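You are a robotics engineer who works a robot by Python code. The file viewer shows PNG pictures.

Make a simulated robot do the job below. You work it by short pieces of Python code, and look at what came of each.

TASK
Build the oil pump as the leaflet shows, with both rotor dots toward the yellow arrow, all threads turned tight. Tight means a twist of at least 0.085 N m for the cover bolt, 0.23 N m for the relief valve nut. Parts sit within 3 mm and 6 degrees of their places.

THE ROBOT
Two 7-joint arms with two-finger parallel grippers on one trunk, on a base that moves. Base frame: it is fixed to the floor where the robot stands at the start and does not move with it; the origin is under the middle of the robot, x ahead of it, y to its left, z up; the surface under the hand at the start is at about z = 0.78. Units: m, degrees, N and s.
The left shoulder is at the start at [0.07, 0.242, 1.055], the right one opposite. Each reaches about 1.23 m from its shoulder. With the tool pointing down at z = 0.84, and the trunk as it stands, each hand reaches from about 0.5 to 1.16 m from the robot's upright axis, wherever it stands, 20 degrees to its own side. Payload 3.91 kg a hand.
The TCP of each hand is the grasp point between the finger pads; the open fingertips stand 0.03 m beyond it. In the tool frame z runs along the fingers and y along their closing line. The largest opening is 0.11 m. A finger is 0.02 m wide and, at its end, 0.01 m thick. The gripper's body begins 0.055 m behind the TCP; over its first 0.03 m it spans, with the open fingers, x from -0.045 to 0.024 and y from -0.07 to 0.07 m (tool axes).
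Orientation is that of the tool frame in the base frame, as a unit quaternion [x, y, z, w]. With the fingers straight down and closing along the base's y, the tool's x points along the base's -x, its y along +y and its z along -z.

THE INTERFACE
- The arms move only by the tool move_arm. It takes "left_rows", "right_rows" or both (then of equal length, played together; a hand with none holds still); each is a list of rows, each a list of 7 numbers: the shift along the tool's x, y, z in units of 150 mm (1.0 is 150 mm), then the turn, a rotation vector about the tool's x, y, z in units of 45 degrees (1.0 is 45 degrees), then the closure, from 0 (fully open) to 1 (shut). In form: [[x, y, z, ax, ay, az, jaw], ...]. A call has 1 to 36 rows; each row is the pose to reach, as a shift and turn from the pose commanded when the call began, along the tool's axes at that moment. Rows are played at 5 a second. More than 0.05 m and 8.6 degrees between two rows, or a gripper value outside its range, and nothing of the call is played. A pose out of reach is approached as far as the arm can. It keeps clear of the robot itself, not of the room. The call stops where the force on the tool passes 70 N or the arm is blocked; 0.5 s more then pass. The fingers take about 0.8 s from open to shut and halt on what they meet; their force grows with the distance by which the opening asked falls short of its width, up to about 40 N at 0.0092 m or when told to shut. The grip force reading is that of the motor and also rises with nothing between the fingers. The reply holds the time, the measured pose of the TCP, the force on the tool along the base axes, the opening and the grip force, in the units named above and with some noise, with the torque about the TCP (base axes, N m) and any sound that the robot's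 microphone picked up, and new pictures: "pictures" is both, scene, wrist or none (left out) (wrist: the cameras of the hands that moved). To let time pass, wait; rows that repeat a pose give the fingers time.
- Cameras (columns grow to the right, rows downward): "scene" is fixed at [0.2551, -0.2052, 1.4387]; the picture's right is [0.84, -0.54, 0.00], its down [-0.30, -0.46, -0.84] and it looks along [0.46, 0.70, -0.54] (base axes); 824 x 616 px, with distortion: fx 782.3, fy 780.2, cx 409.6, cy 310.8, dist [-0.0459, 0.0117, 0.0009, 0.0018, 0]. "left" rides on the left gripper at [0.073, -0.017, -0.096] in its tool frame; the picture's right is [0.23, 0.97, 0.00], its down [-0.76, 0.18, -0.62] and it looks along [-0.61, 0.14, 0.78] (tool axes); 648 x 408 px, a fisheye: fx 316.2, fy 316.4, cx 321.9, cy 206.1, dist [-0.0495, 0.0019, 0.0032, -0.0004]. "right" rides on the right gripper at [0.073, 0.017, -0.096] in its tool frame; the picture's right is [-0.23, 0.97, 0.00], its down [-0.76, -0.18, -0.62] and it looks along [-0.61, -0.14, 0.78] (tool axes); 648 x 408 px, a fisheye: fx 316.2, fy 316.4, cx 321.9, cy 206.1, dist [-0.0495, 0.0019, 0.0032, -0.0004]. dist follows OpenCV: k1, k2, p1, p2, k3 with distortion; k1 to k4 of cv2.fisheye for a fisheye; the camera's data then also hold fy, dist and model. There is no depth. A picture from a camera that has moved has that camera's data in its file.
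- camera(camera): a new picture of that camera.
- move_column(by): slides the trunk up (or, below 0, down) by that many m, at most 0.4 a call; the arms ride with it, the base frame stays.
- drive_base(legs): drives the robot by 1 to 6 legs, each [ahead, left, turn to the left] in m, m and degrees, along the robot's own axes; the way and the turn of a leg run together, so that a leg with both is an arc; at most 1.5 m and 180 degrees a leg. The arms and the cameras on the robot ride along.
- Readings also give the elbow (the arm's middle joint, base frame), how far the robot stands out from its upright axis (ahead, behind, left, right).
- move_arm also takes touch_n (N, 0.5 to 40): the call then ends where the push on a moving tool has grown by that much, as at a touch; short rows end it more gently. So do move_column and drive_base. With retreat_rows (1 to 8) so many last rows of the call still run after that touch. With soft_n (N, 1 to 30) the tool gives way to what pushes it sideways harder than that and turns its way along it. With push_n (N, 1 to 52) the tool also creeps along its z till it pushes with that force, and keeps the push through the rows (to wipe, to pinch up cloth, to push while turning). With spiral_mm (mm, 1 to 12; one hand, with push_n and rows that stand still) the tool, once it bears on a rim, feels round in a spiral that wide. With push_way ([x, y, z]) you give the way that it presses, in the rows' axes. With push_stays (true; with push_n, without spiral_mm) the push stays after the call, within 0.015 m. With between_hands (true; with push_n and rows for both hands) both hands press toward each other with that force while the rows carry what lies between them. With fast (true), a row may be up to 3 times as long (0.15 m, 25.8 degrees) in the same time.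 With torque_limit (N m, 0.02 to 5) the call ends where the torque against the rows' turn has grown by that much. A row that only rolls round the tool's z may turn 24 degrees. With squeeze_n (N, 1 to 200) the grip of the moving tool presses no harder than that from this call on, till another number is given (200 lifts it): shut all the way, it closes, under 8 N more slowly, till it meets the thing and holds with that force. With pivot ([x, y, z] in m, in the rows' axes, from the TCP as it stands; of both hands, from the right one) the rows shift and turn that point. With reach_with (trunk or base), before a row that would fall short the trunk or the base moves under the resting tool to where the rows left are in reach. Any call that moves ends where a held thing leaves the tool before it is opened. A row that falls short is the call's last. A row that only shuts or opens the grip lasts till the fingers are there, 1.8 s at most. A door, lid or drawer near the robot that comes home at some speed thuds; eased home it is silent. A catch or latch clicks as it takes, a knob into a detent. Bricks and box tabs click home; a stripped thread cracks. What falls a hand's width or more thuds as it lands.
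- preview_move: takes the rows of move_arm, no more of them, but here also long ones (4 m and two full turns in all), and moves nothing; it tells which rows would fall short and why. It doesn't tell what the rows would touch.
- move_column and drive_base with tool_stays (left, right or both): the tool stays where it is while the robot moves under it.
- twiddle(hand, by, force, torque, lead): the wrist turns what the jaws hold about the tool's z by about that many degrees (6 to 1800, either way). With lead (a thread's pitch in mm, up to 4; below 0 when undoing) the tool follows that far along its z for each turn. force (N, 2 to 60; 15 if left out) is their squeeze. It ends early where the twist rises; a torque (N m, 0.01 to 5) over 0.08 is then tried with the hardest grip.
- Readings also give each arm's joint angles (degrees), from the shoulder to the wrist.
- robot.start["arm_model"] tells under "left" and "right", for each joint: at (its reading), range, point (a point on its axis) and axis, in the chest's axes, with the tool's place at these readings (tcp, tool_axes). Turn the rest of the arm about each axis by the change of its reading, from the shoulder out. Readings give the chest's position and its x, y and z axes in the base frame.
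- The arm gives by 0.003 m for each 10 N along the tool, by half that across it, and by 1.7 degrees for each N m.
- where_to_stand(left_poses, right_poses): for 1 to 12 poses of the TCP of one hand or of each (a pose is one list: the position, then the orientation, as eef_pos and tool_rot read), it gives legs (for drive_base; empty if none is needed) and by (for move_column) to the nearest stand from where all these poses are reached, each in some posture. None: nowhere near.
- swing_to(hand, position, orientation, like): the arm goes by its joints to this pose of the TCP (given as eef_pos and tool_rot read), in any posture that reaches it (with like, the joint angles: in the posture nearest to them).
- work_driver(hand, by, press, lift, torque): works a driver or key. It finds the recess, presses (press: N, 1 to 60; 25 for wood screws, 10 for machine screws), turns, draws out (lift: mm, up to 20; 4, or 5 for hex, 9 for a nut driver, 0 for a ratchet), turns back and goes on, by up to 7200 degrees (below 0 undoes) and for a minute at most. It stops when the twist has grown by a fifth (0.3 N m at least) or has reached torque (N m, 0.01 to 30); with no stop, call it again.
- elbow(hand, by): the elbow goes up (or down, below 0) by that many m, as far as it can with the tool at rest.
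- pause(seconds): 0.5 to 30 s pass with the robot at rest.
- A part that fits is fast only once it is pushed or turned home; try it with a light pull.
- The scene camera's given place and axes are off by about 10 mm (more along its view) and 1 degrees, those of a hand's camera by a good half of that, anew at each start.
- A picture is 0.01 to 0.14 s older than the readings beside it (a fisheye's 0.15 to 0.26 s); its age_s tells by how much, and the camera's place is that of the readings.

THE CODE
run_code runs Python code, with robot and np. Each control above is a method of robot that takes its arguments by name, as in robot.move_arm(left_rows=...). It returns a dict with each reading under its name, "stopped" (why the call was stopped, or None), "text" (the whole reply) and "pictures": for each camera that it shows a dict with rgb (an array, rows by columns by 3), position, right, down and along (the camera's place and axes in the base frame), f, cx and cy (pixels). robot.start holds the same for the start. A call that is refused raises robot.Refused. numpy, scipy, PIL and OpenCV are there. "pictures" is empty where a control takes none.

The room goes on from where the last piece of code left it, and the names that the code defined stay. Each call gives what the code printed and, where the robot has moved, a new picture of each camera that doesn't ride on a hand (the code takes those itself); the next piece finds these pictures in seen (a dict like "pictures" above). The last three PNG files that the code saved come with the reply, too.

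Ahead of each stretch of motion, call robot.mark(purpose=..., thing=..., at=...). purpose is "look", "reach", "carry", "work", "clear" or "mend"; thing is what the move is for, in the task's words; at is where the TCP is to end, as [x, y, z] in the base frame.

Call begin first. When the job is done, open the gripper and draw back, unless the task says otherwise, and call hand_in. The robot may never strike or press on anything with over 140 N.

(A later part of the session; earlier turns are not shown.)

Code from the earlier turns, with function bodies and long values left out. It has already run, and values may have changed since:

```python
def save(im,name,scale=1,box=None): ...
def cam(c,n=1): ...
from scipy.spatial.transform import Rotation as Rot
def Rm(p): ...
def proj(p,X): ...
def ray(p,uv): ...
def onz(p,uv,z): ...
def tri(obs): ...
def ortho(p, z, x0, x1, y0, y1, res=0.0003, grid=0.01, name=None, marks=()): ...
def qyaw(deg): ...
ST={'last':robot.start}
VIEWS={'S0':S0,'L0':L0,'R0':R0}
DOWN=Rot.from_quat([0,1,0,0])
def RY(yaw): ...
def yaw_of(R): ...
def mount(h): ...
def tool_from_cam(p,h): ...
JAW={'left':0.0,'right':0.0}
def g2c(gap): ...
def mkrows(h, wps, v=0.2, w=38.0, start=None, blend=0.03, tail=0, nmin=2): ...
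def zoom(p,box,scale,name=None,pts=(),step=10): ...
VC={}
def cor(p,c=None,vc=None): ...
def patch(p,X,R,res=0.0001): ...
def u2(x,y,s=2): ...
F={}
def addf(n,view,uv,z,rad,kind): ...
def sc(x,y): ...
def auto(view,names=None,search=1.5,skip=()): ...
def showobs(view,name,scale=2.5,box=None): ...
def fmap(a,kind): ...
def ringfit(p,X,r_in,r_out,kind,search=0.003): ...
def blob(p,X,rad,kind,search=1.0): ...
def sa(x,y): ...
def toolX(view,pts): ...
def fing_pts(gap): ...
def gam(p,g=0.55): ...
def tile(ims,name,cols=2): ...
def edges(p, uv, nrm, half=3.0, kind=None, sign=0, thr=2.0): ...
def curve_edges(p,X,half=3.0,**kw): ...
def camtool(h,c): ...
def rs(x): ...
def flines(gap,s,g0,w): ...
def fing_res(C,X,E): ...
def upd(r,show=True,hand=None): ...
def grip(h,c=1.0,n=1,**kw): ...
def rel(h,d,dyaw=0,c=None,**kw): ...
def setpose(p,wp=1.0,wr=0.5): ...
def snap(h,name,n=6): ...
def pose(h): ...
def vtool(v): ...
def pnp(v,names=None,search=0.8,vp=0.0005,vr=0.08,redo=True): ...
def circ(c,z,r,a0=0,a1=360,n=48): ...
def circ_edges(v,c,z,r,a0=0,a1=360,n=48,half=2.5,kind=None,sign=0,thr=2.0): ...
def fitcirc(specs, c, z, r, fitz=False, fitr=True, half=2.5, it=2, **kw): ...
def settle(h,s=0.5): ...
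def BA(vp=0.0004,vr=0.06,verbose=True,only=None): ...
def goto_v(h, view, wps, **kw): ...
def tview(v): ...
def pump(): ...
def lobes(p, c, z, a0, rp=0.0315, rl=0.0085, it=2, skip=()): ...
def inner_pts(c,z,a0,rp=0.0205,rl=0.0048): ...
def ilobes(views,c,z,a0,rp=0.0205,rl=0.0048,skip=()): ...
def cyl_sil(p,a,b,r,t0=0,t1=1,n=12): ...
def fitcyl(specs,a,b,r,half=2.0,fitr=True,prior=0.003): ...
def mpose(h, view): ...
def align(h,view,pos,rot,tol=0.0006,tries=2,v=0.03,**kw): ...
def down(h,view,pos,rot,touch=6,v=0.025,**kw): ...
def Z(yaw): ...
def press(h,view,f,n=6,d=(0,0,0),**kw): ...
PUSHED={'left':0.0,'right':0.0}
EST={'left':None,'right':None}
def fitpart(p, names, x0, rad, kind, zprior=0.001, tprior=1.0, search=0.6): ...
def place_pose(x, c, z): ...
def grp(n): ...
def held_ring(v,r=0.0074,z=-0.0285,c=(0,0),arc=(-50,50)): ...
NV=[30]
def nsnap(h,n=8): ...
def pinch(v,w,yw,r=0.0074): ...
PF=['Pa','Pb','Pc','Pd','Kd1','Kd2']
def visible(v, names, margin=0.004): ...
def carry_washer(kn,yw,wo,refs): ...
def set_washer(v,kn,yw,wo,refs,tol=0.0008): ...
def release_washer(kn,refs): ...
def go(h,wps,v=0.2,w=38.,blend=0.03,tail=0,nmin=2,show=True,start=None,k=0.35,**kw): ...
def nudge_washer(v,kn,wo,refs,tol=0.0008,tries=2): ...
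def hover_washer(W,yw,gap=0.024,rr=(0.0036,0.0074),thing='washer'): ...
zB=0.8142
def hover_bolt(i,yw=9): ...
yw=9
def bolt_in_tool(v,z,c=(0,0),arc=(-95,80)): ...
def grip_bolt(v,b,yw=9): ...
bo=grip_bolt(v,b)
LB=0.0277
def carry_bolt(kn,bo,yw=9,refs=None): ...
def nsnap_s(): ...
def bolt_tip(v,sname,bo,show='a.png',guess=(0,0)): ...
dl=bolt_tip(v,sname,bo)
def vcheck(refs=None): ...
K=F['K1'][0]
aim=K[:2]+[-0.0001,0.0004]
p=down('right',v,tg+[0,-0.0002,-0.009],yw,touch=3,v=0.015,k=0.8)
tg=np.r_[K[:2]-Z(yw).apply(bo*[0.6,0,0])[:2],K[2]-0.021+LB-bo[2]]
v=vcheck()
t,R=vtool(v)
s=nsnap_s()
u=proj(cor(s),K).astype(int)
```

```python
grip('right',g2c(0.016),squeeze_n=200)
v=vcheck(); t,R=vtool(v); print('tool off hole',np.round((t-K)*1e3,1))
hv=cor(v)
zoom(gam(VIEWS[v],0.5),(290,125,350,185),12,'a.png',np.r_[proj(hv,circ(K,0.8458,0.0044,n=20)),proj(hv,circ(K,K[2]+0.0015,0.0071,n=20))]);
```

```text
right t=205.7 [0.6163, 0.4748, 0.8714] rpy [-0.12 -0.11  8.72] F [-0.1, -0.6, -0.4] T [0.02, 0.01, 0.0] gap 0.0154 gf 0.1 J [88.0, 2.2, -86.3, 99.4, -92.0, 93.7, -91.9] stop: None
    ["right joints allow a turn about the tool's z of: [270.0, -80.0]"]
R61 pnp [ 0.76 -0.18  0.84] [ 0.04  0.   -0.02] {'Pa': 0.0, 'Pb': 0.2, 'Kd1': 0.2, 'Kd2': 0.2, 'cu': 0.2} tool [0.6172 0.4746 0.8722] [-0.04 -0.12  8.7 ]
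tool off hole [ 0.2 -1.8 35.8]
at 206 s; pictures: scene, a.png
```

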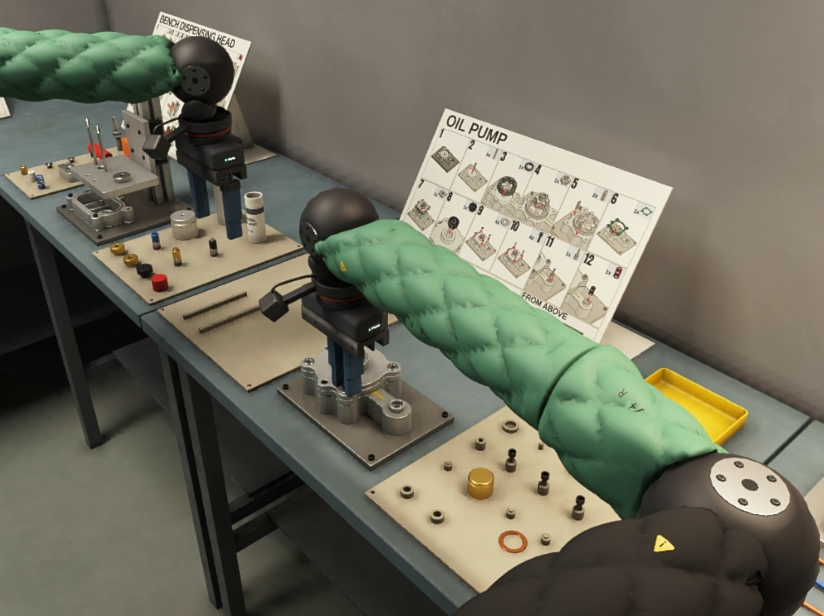

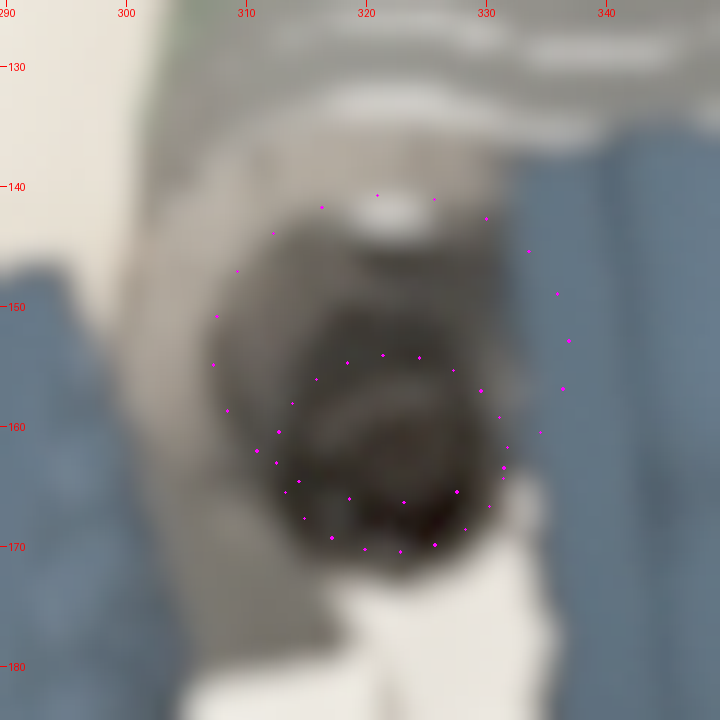

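```python
import inspect
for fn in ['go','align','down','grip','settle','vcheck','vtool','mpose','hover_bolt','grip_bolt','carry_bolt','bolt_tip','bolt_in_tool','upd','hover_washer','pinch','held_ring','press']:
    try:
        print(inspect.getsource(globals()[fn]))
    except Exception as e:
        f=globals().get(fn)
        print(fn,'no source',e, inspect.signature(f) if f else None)
print(EST,JAW,PUSHED)
```

```text
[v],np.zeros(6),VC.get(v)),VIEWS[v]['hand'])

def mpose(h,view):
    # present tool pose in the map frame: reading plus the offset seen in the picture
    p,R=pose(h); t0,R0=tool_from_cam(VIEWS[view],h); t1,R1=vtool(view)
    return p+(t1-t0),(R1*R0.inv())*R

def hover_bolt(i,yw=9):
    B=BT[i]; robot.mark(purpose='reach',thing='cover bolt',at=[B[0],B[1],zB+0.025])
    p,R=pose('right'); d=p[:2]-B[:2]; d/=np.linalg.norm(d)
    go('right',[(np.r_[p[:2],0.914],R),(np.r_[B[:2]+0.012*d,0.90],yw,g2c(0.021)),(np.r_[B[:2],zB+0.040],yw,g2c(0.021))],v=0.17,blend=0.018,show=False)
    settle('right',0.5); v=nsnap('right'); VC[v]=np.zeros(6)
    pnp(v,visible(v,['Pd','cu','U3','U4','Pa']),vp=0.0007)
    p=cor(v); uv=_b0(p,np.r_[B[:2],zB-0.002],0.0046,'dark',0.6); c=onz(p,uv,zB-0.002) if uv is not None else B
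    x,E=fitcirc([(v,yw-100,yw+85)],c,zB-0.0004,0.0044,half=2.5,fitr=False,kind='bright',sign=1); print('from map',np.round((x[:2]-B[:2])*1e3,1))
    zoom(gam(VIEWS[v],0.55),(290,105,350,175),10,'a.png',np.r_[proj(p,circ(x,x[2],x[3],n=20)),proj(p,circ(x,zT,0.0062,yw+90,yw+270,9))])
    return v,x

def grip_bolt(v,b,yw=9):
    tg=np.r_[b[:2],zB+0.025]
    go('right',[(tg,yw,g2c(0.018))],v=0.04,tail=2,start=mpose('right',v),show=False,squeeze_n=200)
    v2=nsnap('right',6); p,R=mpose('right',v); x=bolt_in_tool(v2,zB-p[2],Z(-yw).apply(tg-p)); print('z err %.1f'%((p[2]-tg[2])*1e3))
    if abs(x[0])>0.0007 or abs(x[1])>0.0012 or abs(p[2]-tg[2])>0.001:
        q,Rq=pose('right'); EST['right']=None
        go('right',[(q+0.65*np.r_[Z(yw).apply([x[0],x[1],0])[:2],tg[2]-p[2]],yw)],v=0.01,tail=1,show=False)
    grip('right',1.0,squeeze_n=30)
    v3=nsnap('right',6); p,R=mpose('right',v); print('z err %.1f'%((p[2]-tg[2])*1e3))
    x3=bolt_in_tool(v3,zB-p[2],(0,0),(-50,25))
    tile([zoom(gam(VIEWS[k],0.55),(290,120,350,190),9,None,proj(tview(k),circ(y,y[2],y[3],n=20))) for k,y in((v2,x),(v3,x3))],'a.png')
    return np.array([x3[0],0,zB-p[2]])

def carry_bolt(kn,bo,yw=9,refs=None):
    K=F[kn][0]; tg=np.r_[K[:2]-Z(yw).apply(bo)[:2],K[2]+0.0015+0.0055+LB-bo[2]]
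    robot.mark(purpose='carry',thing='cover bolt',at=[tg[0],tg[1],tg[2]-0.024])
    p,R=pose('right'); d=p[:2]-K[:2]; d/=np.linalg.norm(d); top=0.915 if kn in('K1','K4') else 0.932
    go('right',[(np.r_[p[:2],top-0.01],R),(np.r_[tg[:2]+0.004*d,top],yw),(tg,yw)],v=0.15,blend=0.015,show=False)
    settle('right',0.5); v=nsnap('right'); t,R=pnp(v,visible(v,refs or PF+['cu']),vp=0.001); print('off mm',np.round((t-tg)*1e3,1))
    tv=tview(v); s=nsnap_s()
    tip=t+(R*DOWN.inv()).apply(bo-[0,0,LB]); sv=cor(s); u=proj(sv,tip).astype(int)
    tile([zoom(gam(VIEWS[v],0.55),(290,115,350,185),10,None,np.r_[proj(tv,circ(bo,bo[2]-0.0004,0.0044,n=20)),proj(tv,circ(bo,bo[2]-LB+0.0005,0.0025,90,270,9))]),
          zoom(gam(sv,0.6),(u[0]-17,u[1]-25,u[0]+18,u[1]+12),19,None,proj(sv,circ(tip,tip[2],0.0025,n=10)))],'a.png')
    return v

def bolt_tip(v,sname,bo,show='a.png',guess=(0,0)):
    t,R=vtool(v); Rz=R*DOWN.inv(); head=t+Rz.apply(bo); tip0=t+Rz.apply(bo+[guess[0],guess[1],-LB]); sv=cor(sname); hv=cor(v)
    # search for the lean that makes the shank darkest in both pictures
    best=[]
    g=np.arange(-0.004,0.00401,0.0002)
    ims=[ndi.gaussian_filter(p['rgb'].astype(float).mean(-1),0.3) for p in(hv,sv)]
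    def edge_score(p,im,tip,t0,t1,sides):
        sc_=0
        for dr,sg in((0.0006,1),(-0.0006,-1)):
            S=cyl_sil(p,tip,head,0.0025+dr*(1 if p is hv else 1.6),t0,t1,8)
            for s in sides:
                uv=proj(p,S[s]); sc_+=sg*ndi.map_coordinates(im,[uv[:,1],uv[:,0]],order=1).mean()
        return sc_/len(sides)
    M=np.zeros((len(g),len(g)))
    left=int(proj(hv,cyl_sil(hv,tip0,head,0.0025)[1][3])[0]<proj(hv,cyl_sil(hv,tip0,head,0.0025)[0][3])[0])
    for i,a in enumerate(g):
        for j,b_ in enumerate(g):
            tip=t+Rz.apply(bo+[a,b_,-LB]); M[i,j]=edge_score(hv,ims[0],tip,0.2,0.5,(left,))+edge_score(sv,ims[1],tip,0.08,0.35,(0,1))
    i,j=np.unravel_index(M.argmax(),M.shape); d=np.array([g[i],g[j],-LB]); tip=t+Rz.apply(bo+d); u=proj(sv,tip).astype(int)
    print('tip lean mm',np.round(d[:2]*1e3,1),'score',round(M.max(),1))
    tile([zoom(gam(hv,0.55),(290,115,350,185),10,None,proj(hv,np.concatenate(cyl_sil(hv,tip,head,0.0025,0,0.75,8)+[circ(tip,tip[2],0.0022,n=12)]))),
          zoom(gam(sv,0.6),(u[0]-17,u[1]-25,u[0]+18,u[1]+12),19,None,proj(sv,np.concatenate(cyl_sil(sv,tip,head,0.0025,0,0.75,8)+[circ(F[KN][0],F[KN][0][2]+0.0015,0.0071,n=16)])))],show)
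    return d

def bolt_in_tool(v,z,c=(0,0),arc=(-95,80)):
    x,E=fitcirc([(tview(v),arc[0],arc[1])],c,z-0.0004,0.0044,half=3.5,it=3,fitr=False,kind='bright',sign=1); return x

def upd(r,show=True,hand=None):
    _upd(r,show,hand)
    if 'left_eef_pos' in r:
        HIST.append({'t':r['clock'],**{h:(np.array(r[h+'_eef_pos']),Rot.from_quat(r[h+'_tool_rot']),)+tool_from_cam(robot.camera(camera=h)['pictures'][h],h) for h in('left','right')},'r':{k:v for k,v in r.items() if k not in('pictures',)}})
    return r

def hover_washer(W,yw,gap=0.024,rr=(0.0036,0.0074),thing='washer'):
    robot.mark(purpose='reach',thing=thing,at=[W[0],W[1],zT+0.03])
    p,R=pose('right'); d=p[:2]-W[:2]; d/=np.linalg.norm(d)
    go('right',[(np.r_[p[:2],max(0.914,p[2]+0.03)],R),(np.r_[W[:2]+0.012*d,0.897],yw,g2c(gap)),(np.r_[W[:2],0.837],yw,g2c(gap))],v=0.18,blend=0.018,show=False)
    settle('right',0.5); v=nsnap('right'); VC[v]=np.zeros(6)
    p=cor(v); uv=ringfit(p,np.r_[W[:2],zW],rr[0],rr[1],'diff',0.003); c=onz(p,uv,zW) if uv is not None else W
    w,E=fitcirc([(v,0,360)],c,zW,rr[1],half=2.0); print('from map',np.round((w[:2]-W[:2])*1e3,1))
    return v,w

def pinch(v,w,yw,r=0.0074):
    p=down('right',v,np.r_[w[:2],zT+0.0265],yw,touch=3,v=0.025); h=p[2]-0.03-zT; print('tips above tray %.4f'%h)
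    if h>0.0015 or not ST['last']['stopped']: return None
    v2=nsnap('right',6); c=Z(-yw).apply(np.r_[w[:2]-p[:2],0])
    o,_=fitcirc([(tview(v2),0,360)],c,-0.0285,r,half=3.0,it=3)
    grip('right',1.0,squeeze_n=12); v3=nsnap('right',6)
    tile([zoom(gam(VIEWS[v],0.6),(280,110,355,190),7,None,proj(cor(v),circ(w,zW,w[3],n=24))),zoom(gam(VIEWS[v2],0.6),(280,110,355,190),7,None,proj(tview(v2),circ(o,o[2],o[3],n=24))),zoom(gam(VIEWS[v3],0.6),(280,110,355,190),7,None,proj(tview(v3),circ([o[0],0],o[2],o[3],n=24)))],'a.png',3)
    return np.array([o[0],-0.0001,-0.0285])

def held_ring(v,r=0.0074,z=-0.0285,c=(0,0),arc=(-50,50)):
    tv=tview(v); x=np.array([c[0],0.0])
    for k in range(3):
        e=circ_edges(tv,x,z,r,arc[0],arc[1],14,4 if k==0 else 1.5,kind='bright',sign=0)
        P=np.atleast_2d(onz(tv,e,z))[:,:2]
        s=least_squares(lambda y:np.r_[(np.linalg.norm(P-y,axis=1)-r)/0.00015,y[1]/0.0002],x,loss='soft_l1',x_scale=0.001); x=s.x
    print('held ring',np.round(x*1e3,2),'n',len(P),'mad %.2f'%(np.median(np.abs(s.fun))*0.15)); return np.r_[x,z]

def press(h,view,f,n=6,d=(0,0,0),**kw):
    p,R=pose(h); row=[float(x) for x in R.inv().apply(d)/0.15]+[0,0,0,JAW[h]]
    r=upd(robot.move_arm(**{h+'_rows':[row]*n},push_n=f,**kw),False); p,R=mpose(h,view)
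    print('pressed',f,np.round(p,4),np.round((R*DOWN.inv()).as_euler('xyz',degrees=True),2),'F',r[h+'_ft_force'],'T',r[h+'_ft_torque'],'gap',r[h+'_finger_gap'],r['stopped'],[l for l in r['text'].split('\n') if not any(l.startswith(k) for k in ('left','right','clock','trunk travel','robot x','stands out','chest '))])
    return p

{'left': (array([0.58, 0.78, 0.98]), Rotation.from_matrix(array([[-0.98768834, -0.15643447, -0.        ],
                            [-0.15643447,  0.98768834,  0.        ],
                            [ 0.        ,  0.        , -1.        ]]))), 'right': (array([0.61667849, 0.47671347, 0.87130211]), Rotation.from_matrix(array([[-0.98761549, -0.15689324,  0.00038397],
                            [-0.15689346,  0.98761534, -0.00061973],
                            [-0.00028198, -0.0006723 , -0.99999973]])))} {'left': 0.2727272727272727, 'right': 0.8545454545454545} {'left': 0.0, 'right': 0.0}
at 206 s; pictures: none, as the robot has not moved
```

```python
v=nsnap('right'); t,R=pnp(v,visible(v,PF+['cu']),vp=0.001)
print(v,np.round(t,4),np.round((R*DOWN.inv()).as_euler('xyz',degrees=True),2),np.round(pose('right')[0],4),F['K1'])
K=F['K1'][0]
p=cor(v)
tile([zoom(gam(VIEWS[v],0.55),(285,110,355,190),9,None,None),zoom(gam(VIEWS[v],0.55),(285,110,355,190),9,None,proj(p,circ(K,0.8465,0.0044,n=20)))],'a.png')
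save(VIEWS[v],'b.png')
print(ST['last'].get('right_joints'), [k for k in ST['last']])
```

```text
R62 pnp [ 0.76 -0.17  0.84] [ 0.04  0.   -0.02] {'Pa': 0.0, 'Pb': 0.2, 'Kd1': 0.2, 'Kd2': 0.2, 'cu': 0.2} tool [0.6172 0.4746 0.8722] [-0.04 -0.12  8.7 ]
R62 [0.6172 0.4746 0.8722] [-0.04 -0.12  8.7 ] [0.6164 0.4748 0.8714] [array([0.61694351, 0.47638622, 0.83636359]), 0.0036, 'dark']
Traceback (most recent call last):
  File "code90", line 5, in <module>
    tile([zoom(gam(VIEWS[v],0.55),(285,110,355,190),9,None,None),zoom(gam(VIEWS[v],0.55),(285,110,355,190),9,None,proj(p,circ(K,0.8465,0.0044,n=20)))],'a.png')
          ~~~~^^^^^^^^^^^^^^^^^^^^^^^^^^^^^^^^^^^^^^^^^^^^^^^^^^
  File "code7", line 14, in zoom
    for q in np.asarray(pts,float).reshape(-1,2):
             ~~~~~~~~~~~~~~~~~~~~~~~~~~~~~^^^^^^
ValueError: cannot reshape array of size 1 into shape (2)
at 206 s; pictures: none, as the robot has not moved
```

```python
tile([zoom(gam(VIEWS[v],0.55),(285,110,355,190),9,None,[]),zoom(gam(VIEWS[v],0.55),(285,110,355,190),9,None,proj(p,circ(K,0.8465,0.0044,n=20)))],'a.png')
save(VIEWS[v],'b.png')
print([k for k in ST['last']]); print(ST['last']['text'])
```

```text
['stopped', 'text', 'clock', 'left_eef_pos', 'left_tool_rot', 'left_ft_force', 'left_mean force', 'left_ft_torque', 'left_finger_gap', 'left_finger_force', 'left_joint angles', 'left_elbow', 'right_eef_pos', 'right_tool_rot', 'right_ft_force', 'right_mean force', 'right_ft_torque', 'right_finger_gap', 'right_finger_force', 'right_joint angles', 'right_elbow', "right joints allow a turn about the tool's z of", 'trunk travel left (down, up)', 'robot x, y, heading', 'stands out', 'chest position', 'chest axes', 'pictures']
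clock: 205.7
left_eef_pos: [0.5789, 0.7785, 0.9772]
left_tool_rot: [-0.079, 0.997, -0.001, -0.003]
left_ft_force: [-0.8, 0.5, -0.2]
left_mean force: [-0.02, 0.08, -0.41]
left_ft_torque: [-0.01, 0.0, -0.03]
left_finger_gap: 0.0795
left_finger_force: 0.0
left_joint angles: [8.7, 105.4, -4.7, 118.8, 105.1, -86.2, 35.7]
left_elbow: [0.1095, 0.9614, 1.1963]
right_eef_pos: [0.6163, 0.4748, 0.8714]
right_tool_rot: [-0.076, 0.997, -0.001, 0.001]
right_ft_force: [-0.1, -0.6, -0.4]
right_mean force: [-0.08, 0.94, -0.18]
right_ft_torque: [0.02, 0.01, 0.0]
right_finger_gap: 0.0154
right_finger_force: 0.1
right_joint angles: [88.0, 2.2, -86.3, 99.4, -92.0, 93.7, -91.9]
right_elbow: [0.6326, -0.0289, 1.0375]
right joints allow a turn about the tool's z of: [270.0, -80.0]
trunk travel left (down, up): [-0.498, 0.442]
robot x, y, heading: [0.0194, 0.1993, 0.1]
stands out: [0.693, 0.27, 0.863, 0.313]
chest position: [0.0284, 0.2042, 1.0519]
chest axes: [[1.0, -0.0034, -0.0078], [0.0034, 1.0, -0.0055], [0.0078, 0.0055, 1.0]]
at 206 s; pictures: a.png, b.png
```

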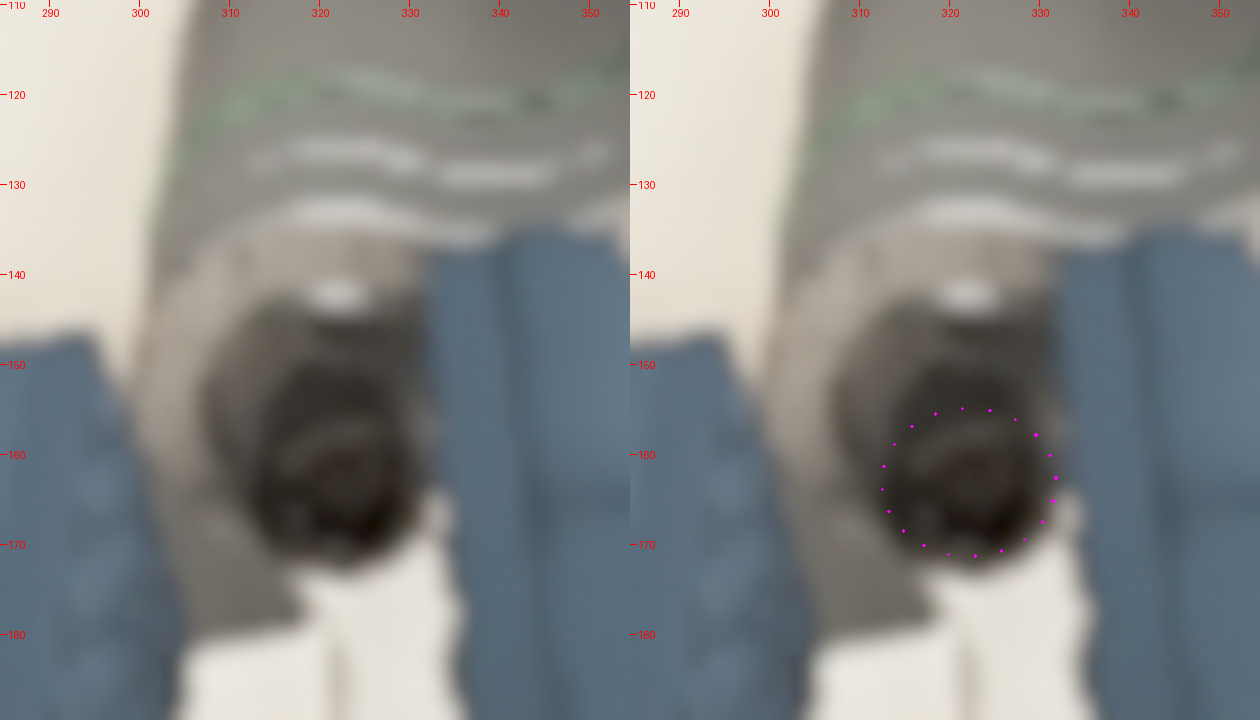

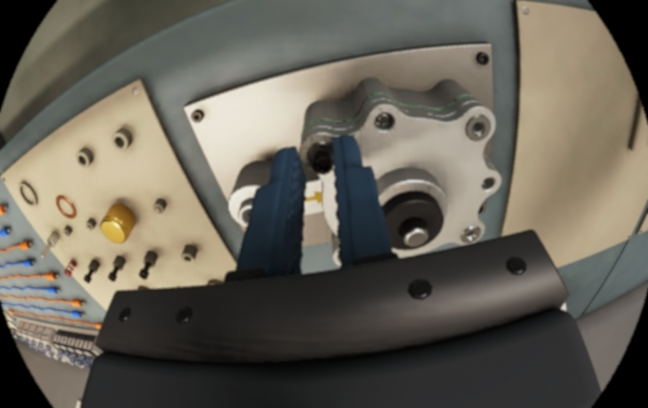

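```python
K=F['K1'][0]
robot.mark(purpose='work',thing='cover bolt',at=[K[0],K[1],0.869])
p,R=mpose('right',v); q,Rq=pose('right'); EST['right']=None
d=np.r_[K[:2]-p[:2],0]; print(d)
go('right',[(q+0.8*d,9)],v=0.01,tail=1,show=False)
v=vcheck()
p=cor(v)
tile([zoom(gam(VIEWS[v],0.55),(285,110,355,190),9,None,[]),zoom(gam(VIEWS[v],0.55),(285,110,355,190),9,None,proj(p,circ(K,0.847,0.0044,n=20)))],'a.png')
```

```text
[-0.00022045  0.00175691  0.        ]
R63 pnp [ 1.09 -0.24  1.3 ] [ 0.08  0.   -0.27] {'Pa': 0.8, 'Pb': 0.3, 'Kd1': 0.1, 'Kd2': 0.3, 'cu': 1.5} tool [0.6176 0.4751 0.8719] [-0.04 -0.15  8.99]
at 207 s; pictures: scene, a.png
```

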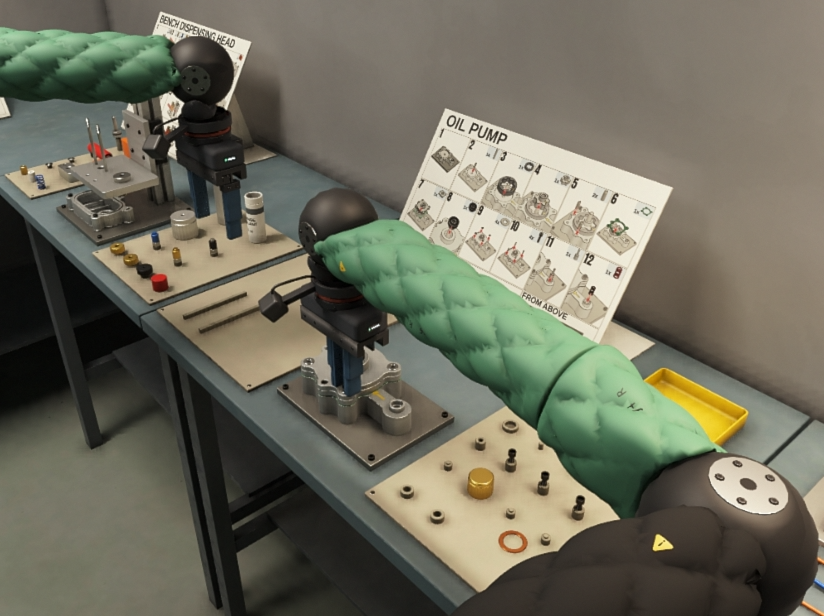

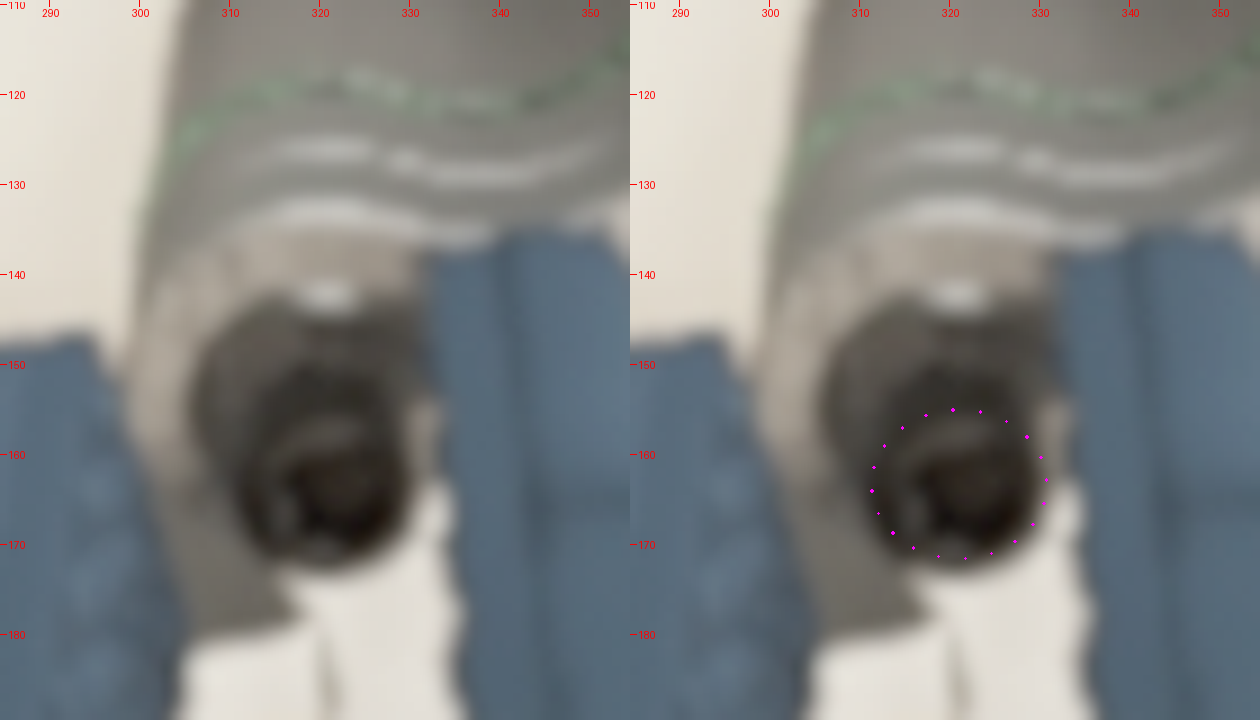

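```python
v=vcheck(); print(np.round(pose('right')[0],4),EST['right'][0])
p=cor(v)
x,E=fitcirc([(v,-90,90)],K,0.8468,0.0044,half=2.5,fitr=False,kind='bright',sign=1)
t,R=vtool(v); print('head rel tool',np.round(Z(-9).apply(np.r_[x[:2]-t[:2],0])*1e3,2),'hole rel tool',np.round(Z(-9).apply(np.r_[K[:2]-t[:2],0])*1e3,2))
tile([zoom(gam(VIEWS[v],0.55),(285,110,355,190),9,None,[]),zoom(gam(VIEWS[v],0.55),(285,110,355,190),9,None,proj(p,circ(K,0.847,0.0044,n=20)))],'a.png')
```

```text
R64 pnp [ 1.09 -0.24  1.3 ] [ 0.08  0.   -0.27] {'Pa': 0.8, 'Pb': 0.3, 'Kd1': 0.1, 'Kd2': 0.3, 'cu': 1.5} tool [0.6176 0.4751 0.8719] [-0.04 -0.15  8.99]
[0.6165 0.4755 0.8706] [0.61623178 0.47615955 0.87136547]
circle [0.61827 0.47618 0.8468  0.0044 ] n 30 mad mm 0.094
head rel tool [0.88 0.97 0.  ] hole rel tool [-0.4   1.38  0.  ]
at 207 s; pictures: a.png
```

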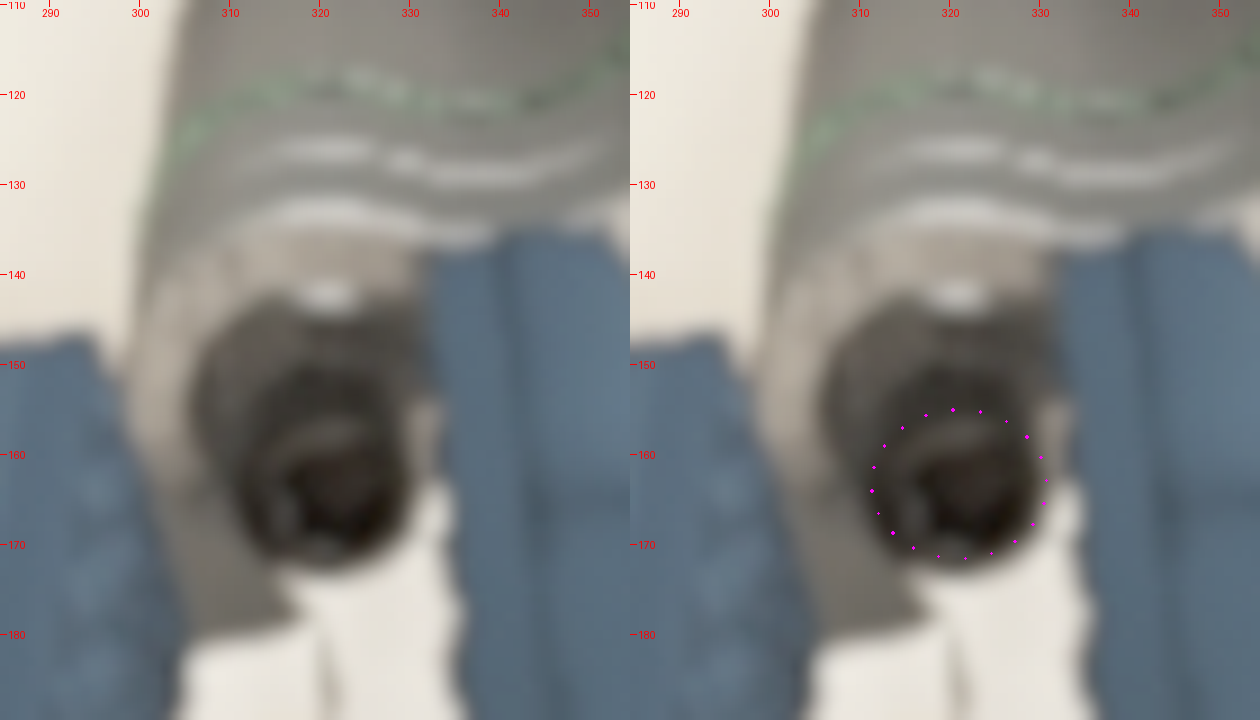

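```python
def tw(by,**kw):
    r=robot.twiddle(hand='right',by=by,**kw); upd(r,False,'right'); EST['right']=None; JAW['right']=g2c(r['right_finger_gap'])
    print('t',r['clock'],'pos',r['right_eef_pos'],np.round((Rot.from_quat(r['right_tool_rot'])*DOWN.inv()).as_euler('xyz',degrees=True),1),'F',r['right_ft_force'],'T',r['right_ft_torque'],'gap',r['right_finger_gap'],'stopped',r['stopped'])
    print([l for l in r['text'].split('\n') if not any(l.startswith(k) for k in ('left','right_','clock','trunk travel','robot x','stands out','chest '))])
    return r
r=tw(360,force=15,torque=0.11,lead=0.8)
v=vcheck(); p=cor(v)
tile([zoom(gam(VIEWS[v],0.55),(285,110,355,190),9,None,[]),zoom(gam(VIEWS[v],0.55),(285,110,355,190),9,None,proj(p,circ(K,0.847,0.0044,n=20)))],'a.png')
```

```text
t 224.0 pos [0.617, 0.4775, 0.8711] [   0.1    0.2 -171.1] F [0.3, -0.1, 0.0] T [0.01, 0.05, 0.01] gap 0.0154 stopped None
['fingers rolled: 360.0', 'strokes: 3']
R65 pnp [ 0.06 -0.26 -0.57] [-0.04 -0.    0.07] {'Pa': 0.7, 'Pc': 0.3, 'Kd2': 0.7, 'cu': 0.6} tool [0.6172 0.4767 0.8704] [   0.18    0.22 -171.  ]
at 224 s; pictures: scene, a.png
```

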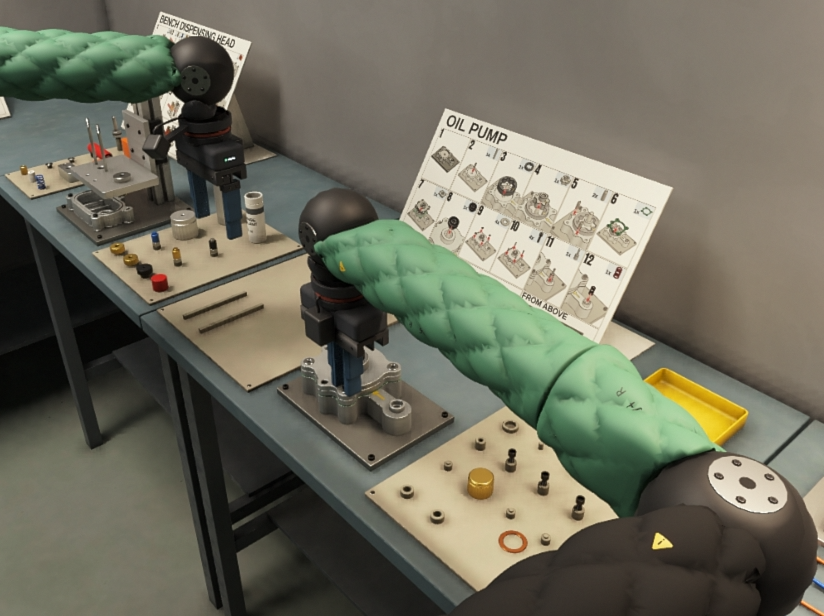

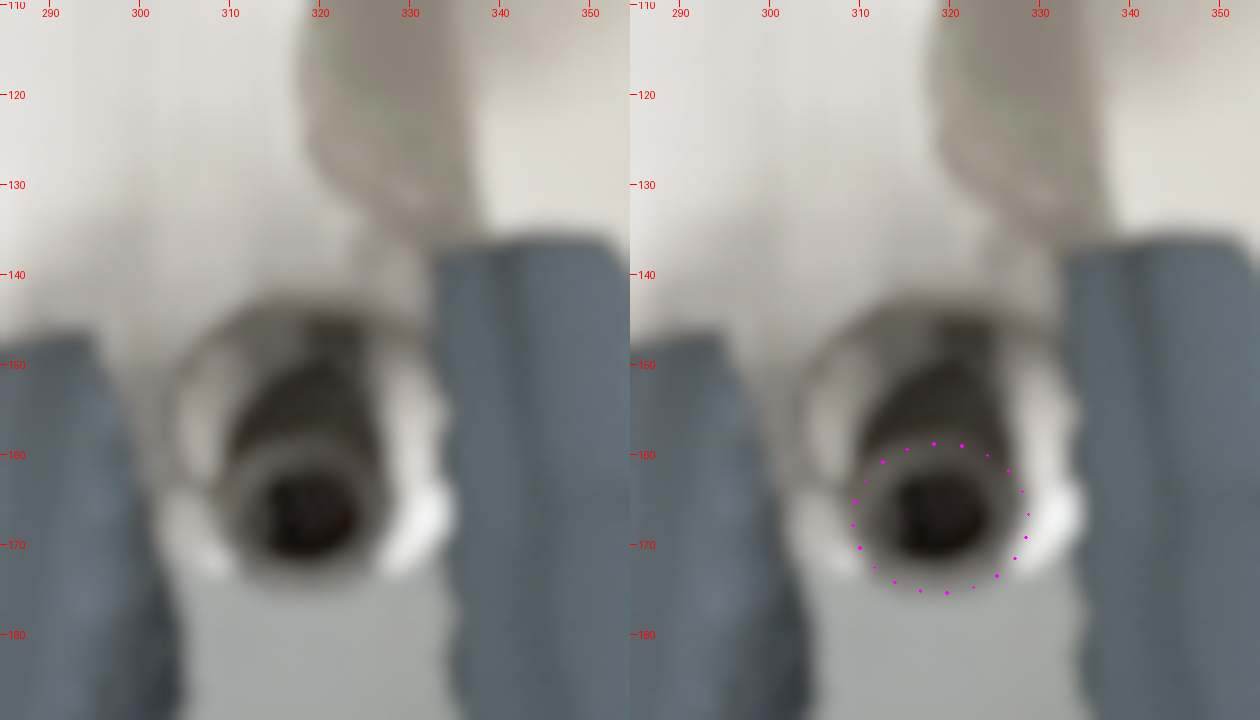

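```python
r=tw(1800,force=15,torque=0.11,lead=0.4)
v=vcheck(); p=cor(v)
tile([zoom(gam(VIEWS[v],0.55),(285,110,355,190),9,None,[]),zoom(gam(VIEWS[v],0.55),(285,110,355,190),9,None,proj(p,circ(K,0.843,0.0044,n=20)))],'a.png')
```

```text
t 289.1 pos [0.6164, 0.4756, 0.8677] [ -0.3  -0.2 118.4] F [-0.9, 0.1, -0.4] T [0.0, -0.03, -0.02] gap 0.0154 stopped None
['fingers rolled: 1150.0', 'strokes: 7']
Traceback (most recent call last):
  File "code84", line 3, in vcheck
    v=nsnap('right',6); pnp(v,visible(v,refs or PF+['cu']),vp=0.001); return v
                        ~~~^^^^^^^^^^^^^^^^^^^^^^^^^^^^^^^^^^^^^^^^^
  File "code19", line 20, in pnp
    s=least_squares(res,np.zeros(6),x_scale=0.001); VC[v]=s.x
  File "code19", line 18, in res
    e=(proj(cor(VIEWS[v],None,x),X)-U).ravel()/0.3
       ~~~~^^^^^^^^^^^^^^^^^^^^^^^^
  File "code3", line 20, in proj
    return np.stack([p['f']*x+p['cx'],p['fy']*y+p['cy']],-1).reshape(sh+(2,))
           ~~~~~~~~~~~~~~~~~~~~~~~~~~~~~~~~~~~~~~~~~~~~~~~~~~~~~~~~~^^^^^^^^^
ValueError: cannot reshape array of size 0 into shape (2,)
at 289 s; pictures: scene
```

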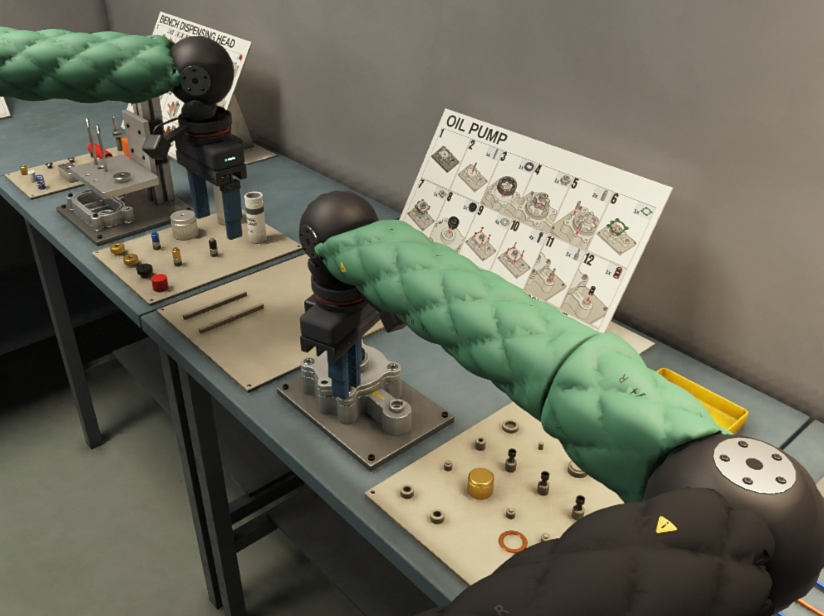

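```python
print(ST['last']['text'])
v='R%d'%NV[0]; print(v, v in VIEWS); VC[v]=np.zeros(6)
p=cor(v); print(vtool(v)[0])
save(VIEWS[v],'b.png')
tile([zoom(gam(VIEWS[v],0.55),(285,110,355,190),9,None,[]),zoom(gam(VIEWS[v],0.55),(285,110,355,190),9,None,np.r_[proj(p,circ(K,0.8445,0.0044,n=20)),proj(p,circ(K,0.838,0.0074,n=20))])],'a.png')
```

```text
clock: 289.1
left_eef_pos: [0.5788, 0.7785, 0.9773]
left_tool_rot: [-0.079, 0.997, -0.001, -0.003]
left_ft_force: [0.1, -0.2, 0.7]
left_mean force: [0.12, 0.2, -0.14]
left_ft_torque: [0.0, 0.03, 0.01]
left_finger_gap: 0.0795
left_finger_force: 0.0
left_joint angles: [8.7, 105.3, -4.9, 118.8, 104.9, -86.1, 35.7]
left_elbow: [0.1088, 0.9661, 1.1996]
right_eef_pos: [0.6164, 0.4756, 0.8677]
right_tool_rot: [0.859, -0.512, 0.0, -0.003]
right_ft_force: [-0.9, 0.1, -0.4]
right_mean force: [-0.34, -0.38, -0.24]
right_ft_torque: [0.0, -0.03, -0.02]
right_finger_gap: 0.0154
right_finger_force: 0.0
right_joint angles: [89.8, 2.4, -88.6, 99.5, -90.7, 90.8, 158.5]
right_elbow: [0.6327, -0.0309, 1.053]
trunk travel left (down, up): [-0.5, 0.44]
robot x, y, heading: [0.0194, 0.1993, 0.1]
stands out: [0.692, 0.27, 0.863, 0.314]
chest position: [0.0283, 0.2051, 1.055]
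chest axes: [[1.0, -0.0034, -0.0077], [0.0033, 1.0, -0.0056], [0.0077, 0.0055, 1.0]]
fingers rolled: 1150.0
strokes: 7
R66 True
[0.61642448 0.47541178 0.86784248]
at 289 s; pictures: b.png, a.png
```

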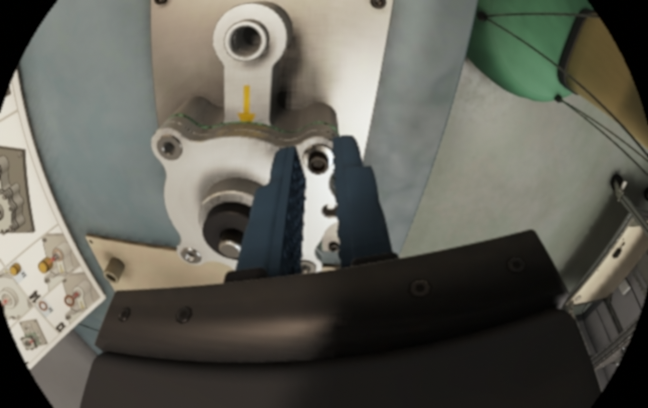

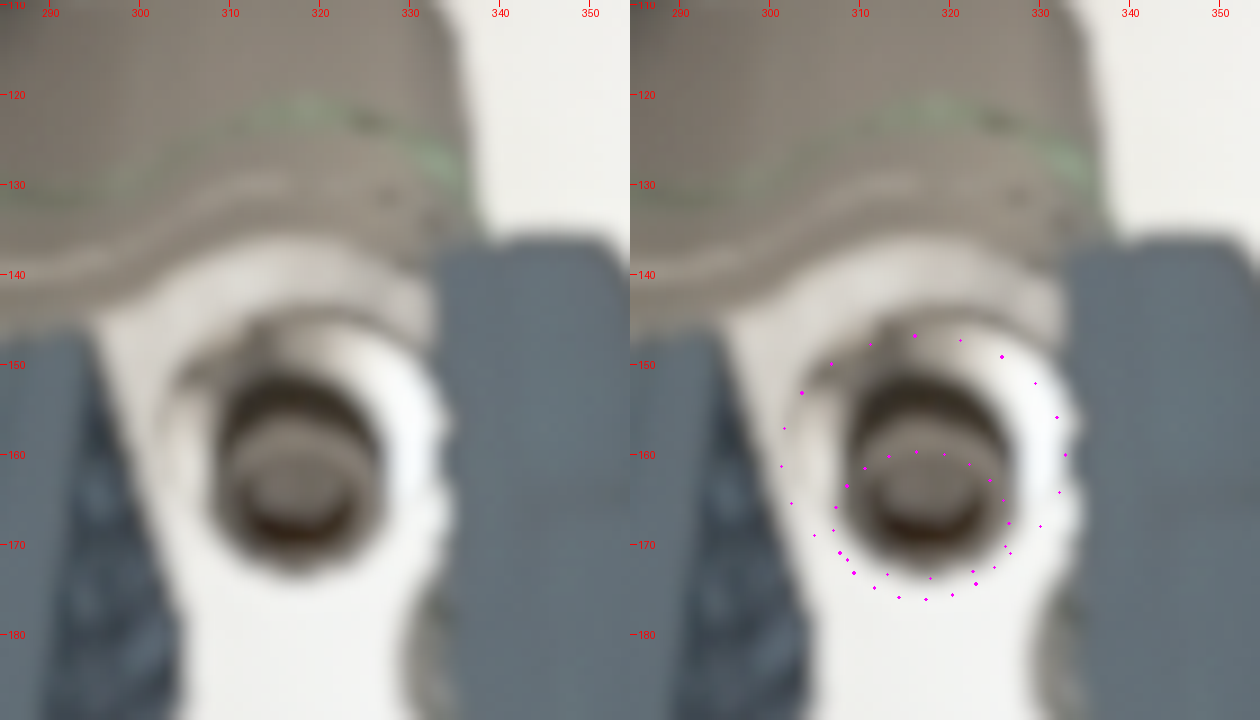

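```python
r=upd(robot.move_arm(right_rows=[[0,0,-0.0012/0.15,0,0,0,JAW['right']]]),False); print(r['right_eef_pos'],r['right_finger_gap'])
r=tw(720,force=15,torque=0.11,lead=0.4)
v=nsnap('right',6); VC[v]=np.zeros(6); p=cor(v)
tile([zoom(gam(VIEWS[v],0.55),(285,110,355,190),9,None,[]),zoom(gam(VIEWS[v],0.55),(285,110,355,190),9,None,np.r_[proj(p,circ(K,0.843,0.0044,n=20)),proj(p,circ(K,0.838,0.0074,n=20))])],'a.png')
```

```text
[0.616, 0.4753, 0.871] 0.0154
t 329.7 pos [0.6179, 0.4764, 0.8707] [ -0.3  -0.6 -62.8] F [-0.3, 0.7, -0.9] T [-0.03, 0.03, -0.02] gap 0.0155 stopped the twist at the wrist rose to the torque asked for
['fingers rolled: 235.0', 'strokes: 5', 'stopped: the twist at the wrist rose to the torque asked for']
at 330 s; pictures: scene, a.png
```

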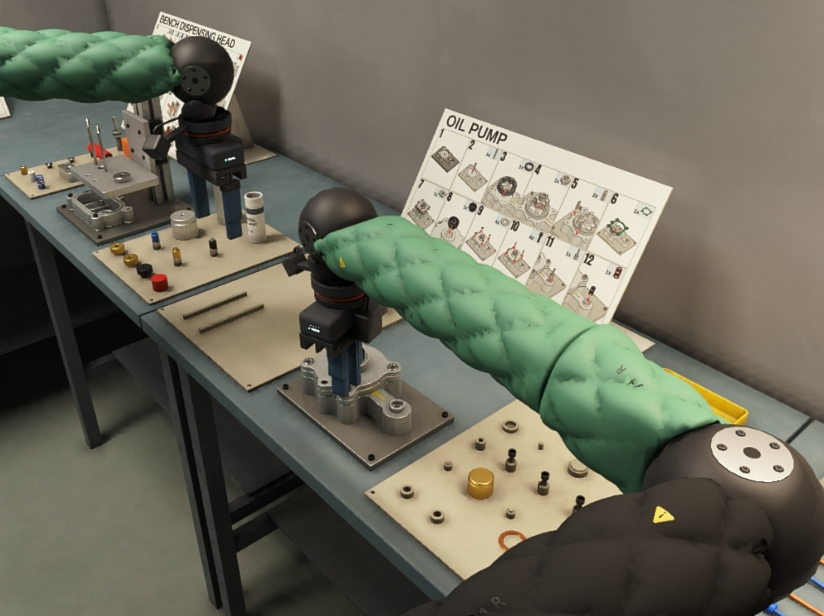

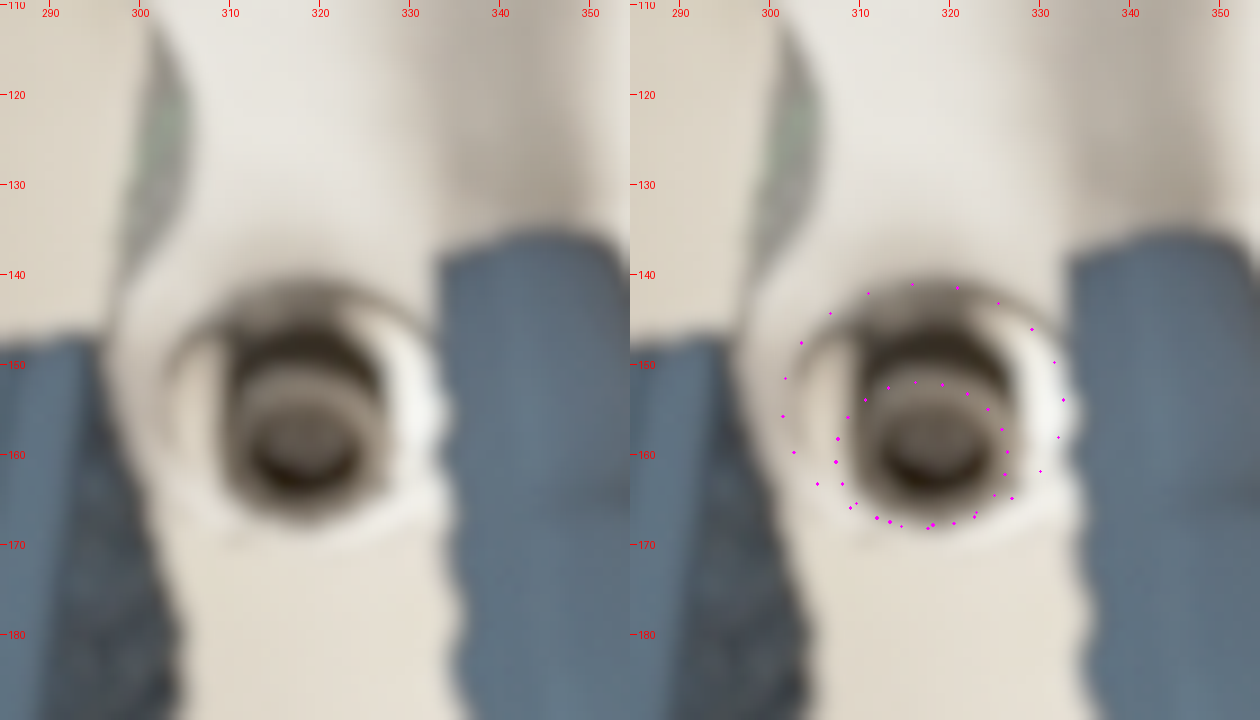

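```python
v,b=hover_bolt(2)
print(b, mpose('right',v)[0])
```

```text
settled right [0.7399 0.2988 0.8562] [ 0.08 -0.14  8.81] F [0.6, 0.1, -0.3] T [0.02, -0.02, 0.0] gap 0.0208 0.0
R68 pnp [-0.2  -0.37 -0.33] [-0.02  0.01 -0.  ] {'Pd': 0.1} tool [0.7397 0.2984 0.8558] [ 0.06 -0.13  8.81]
circle [0.73953 0.29872 0.8138  0.0044 ] n 30 mad mm 0.055
from map [0.3 0.3]
[0.73952882 0.29871739 0.8138     0.00440002] [0.73968345 0.29844813 0.85581608]
at 333 s; pictures: scene, a.png
```

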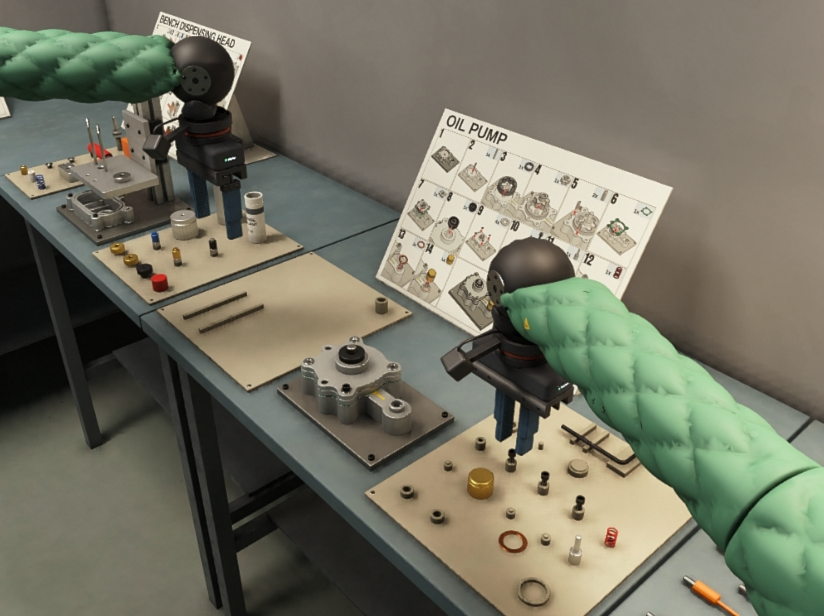

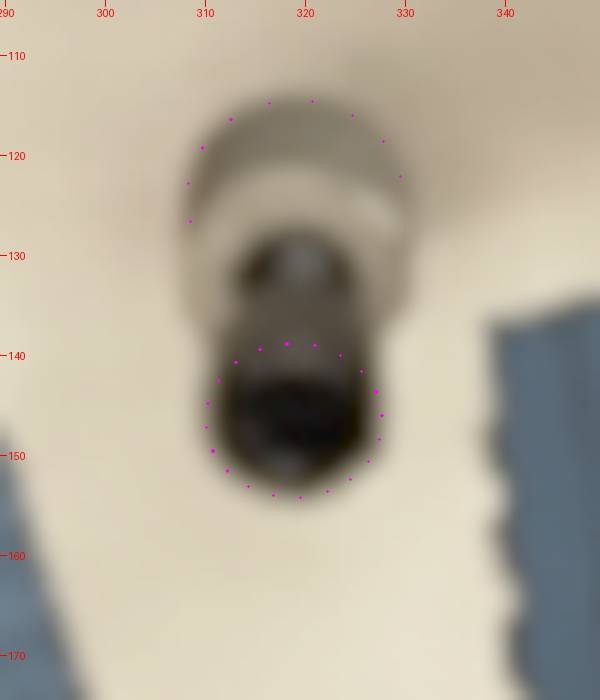

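```python
def grip_bolt(v,b,yw=9):
    tg=np.r_[b[:2],zB+0.025]
    go('right',[(tg,yw,g2c(0.017))],v=0.035,tail=3,start=mpose('right',v),show=False,squeeze_n=200)
    v2=nsnap('right',6); p,R=mpose('right',v); x=bolt_in_tool(v2,zB-p[2],Z(-yw).apply(tg-p)); print('z err %.1f'%((p[2]-tg[2])*1e3),'F',ST['last']['right_ft_force'])
    if abs(x[0])>0.0008 or abs(x[1])>0.0007 or abs(p[2]-tg[2])>0.0012:
        q,Rq=pose('right'); EST['right']=None
        go('right',[(q+0.65*np.r_[Z(yw).apply([x[0],x[1],0])[:2],tg[2]-p[2]],yw)],v=0.01,tail=1,show=False); print('corrected')
    grip('right',1.0,squeeze_n=25)
    v3=nsnap('right',6); p,R=mpose('right',v); print('z err %.1f'%((p[2]-tg[2])*1e3))
    x3=bolt_in_tool(v3,zB-p[2],(0,0),(-50,25))
    tile([zoom(gam(VIEWS[k],0.55),(290,120,350,190),9,None,proj(tview(k),circ(y,y[2],y[3],n=20))) for k,y in((v2,x),(v3,x3))],'a.png')
    return np.array([x3[0],0,zB-p[2]])
bo=grip_bolt(v,b); print(bo)
```

```text
circle [ 0.00001  0.0004  -0.02548  0.0044 ] n 29 mad mm 0.053
z err 0.1 F [0.8, -0.4, 0.3]
right t=335.8 [0.7399, 0.2976, 0.8399] rpy [ 0.21 -0.25  8.72] F [-0.2, 0.6, 1.9] T [-0.03, -0.01, -0.02] gap 0.0082 gf 28.7 J [87.3, 19.7, -88.7, 100.3, -93.0, 90.2, -108.5] stop: None
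    ["right joints allow a turn about the tool's z of: [280.0, -60.0]"]
z err 0.5
circle [-0.00068 -0.00022 -0.02591  0.0044 ] n 12 mad mm 0.053
[-0.00067784  0.         -0.02550735]
at 336 s; pictures: scene, a.png
```

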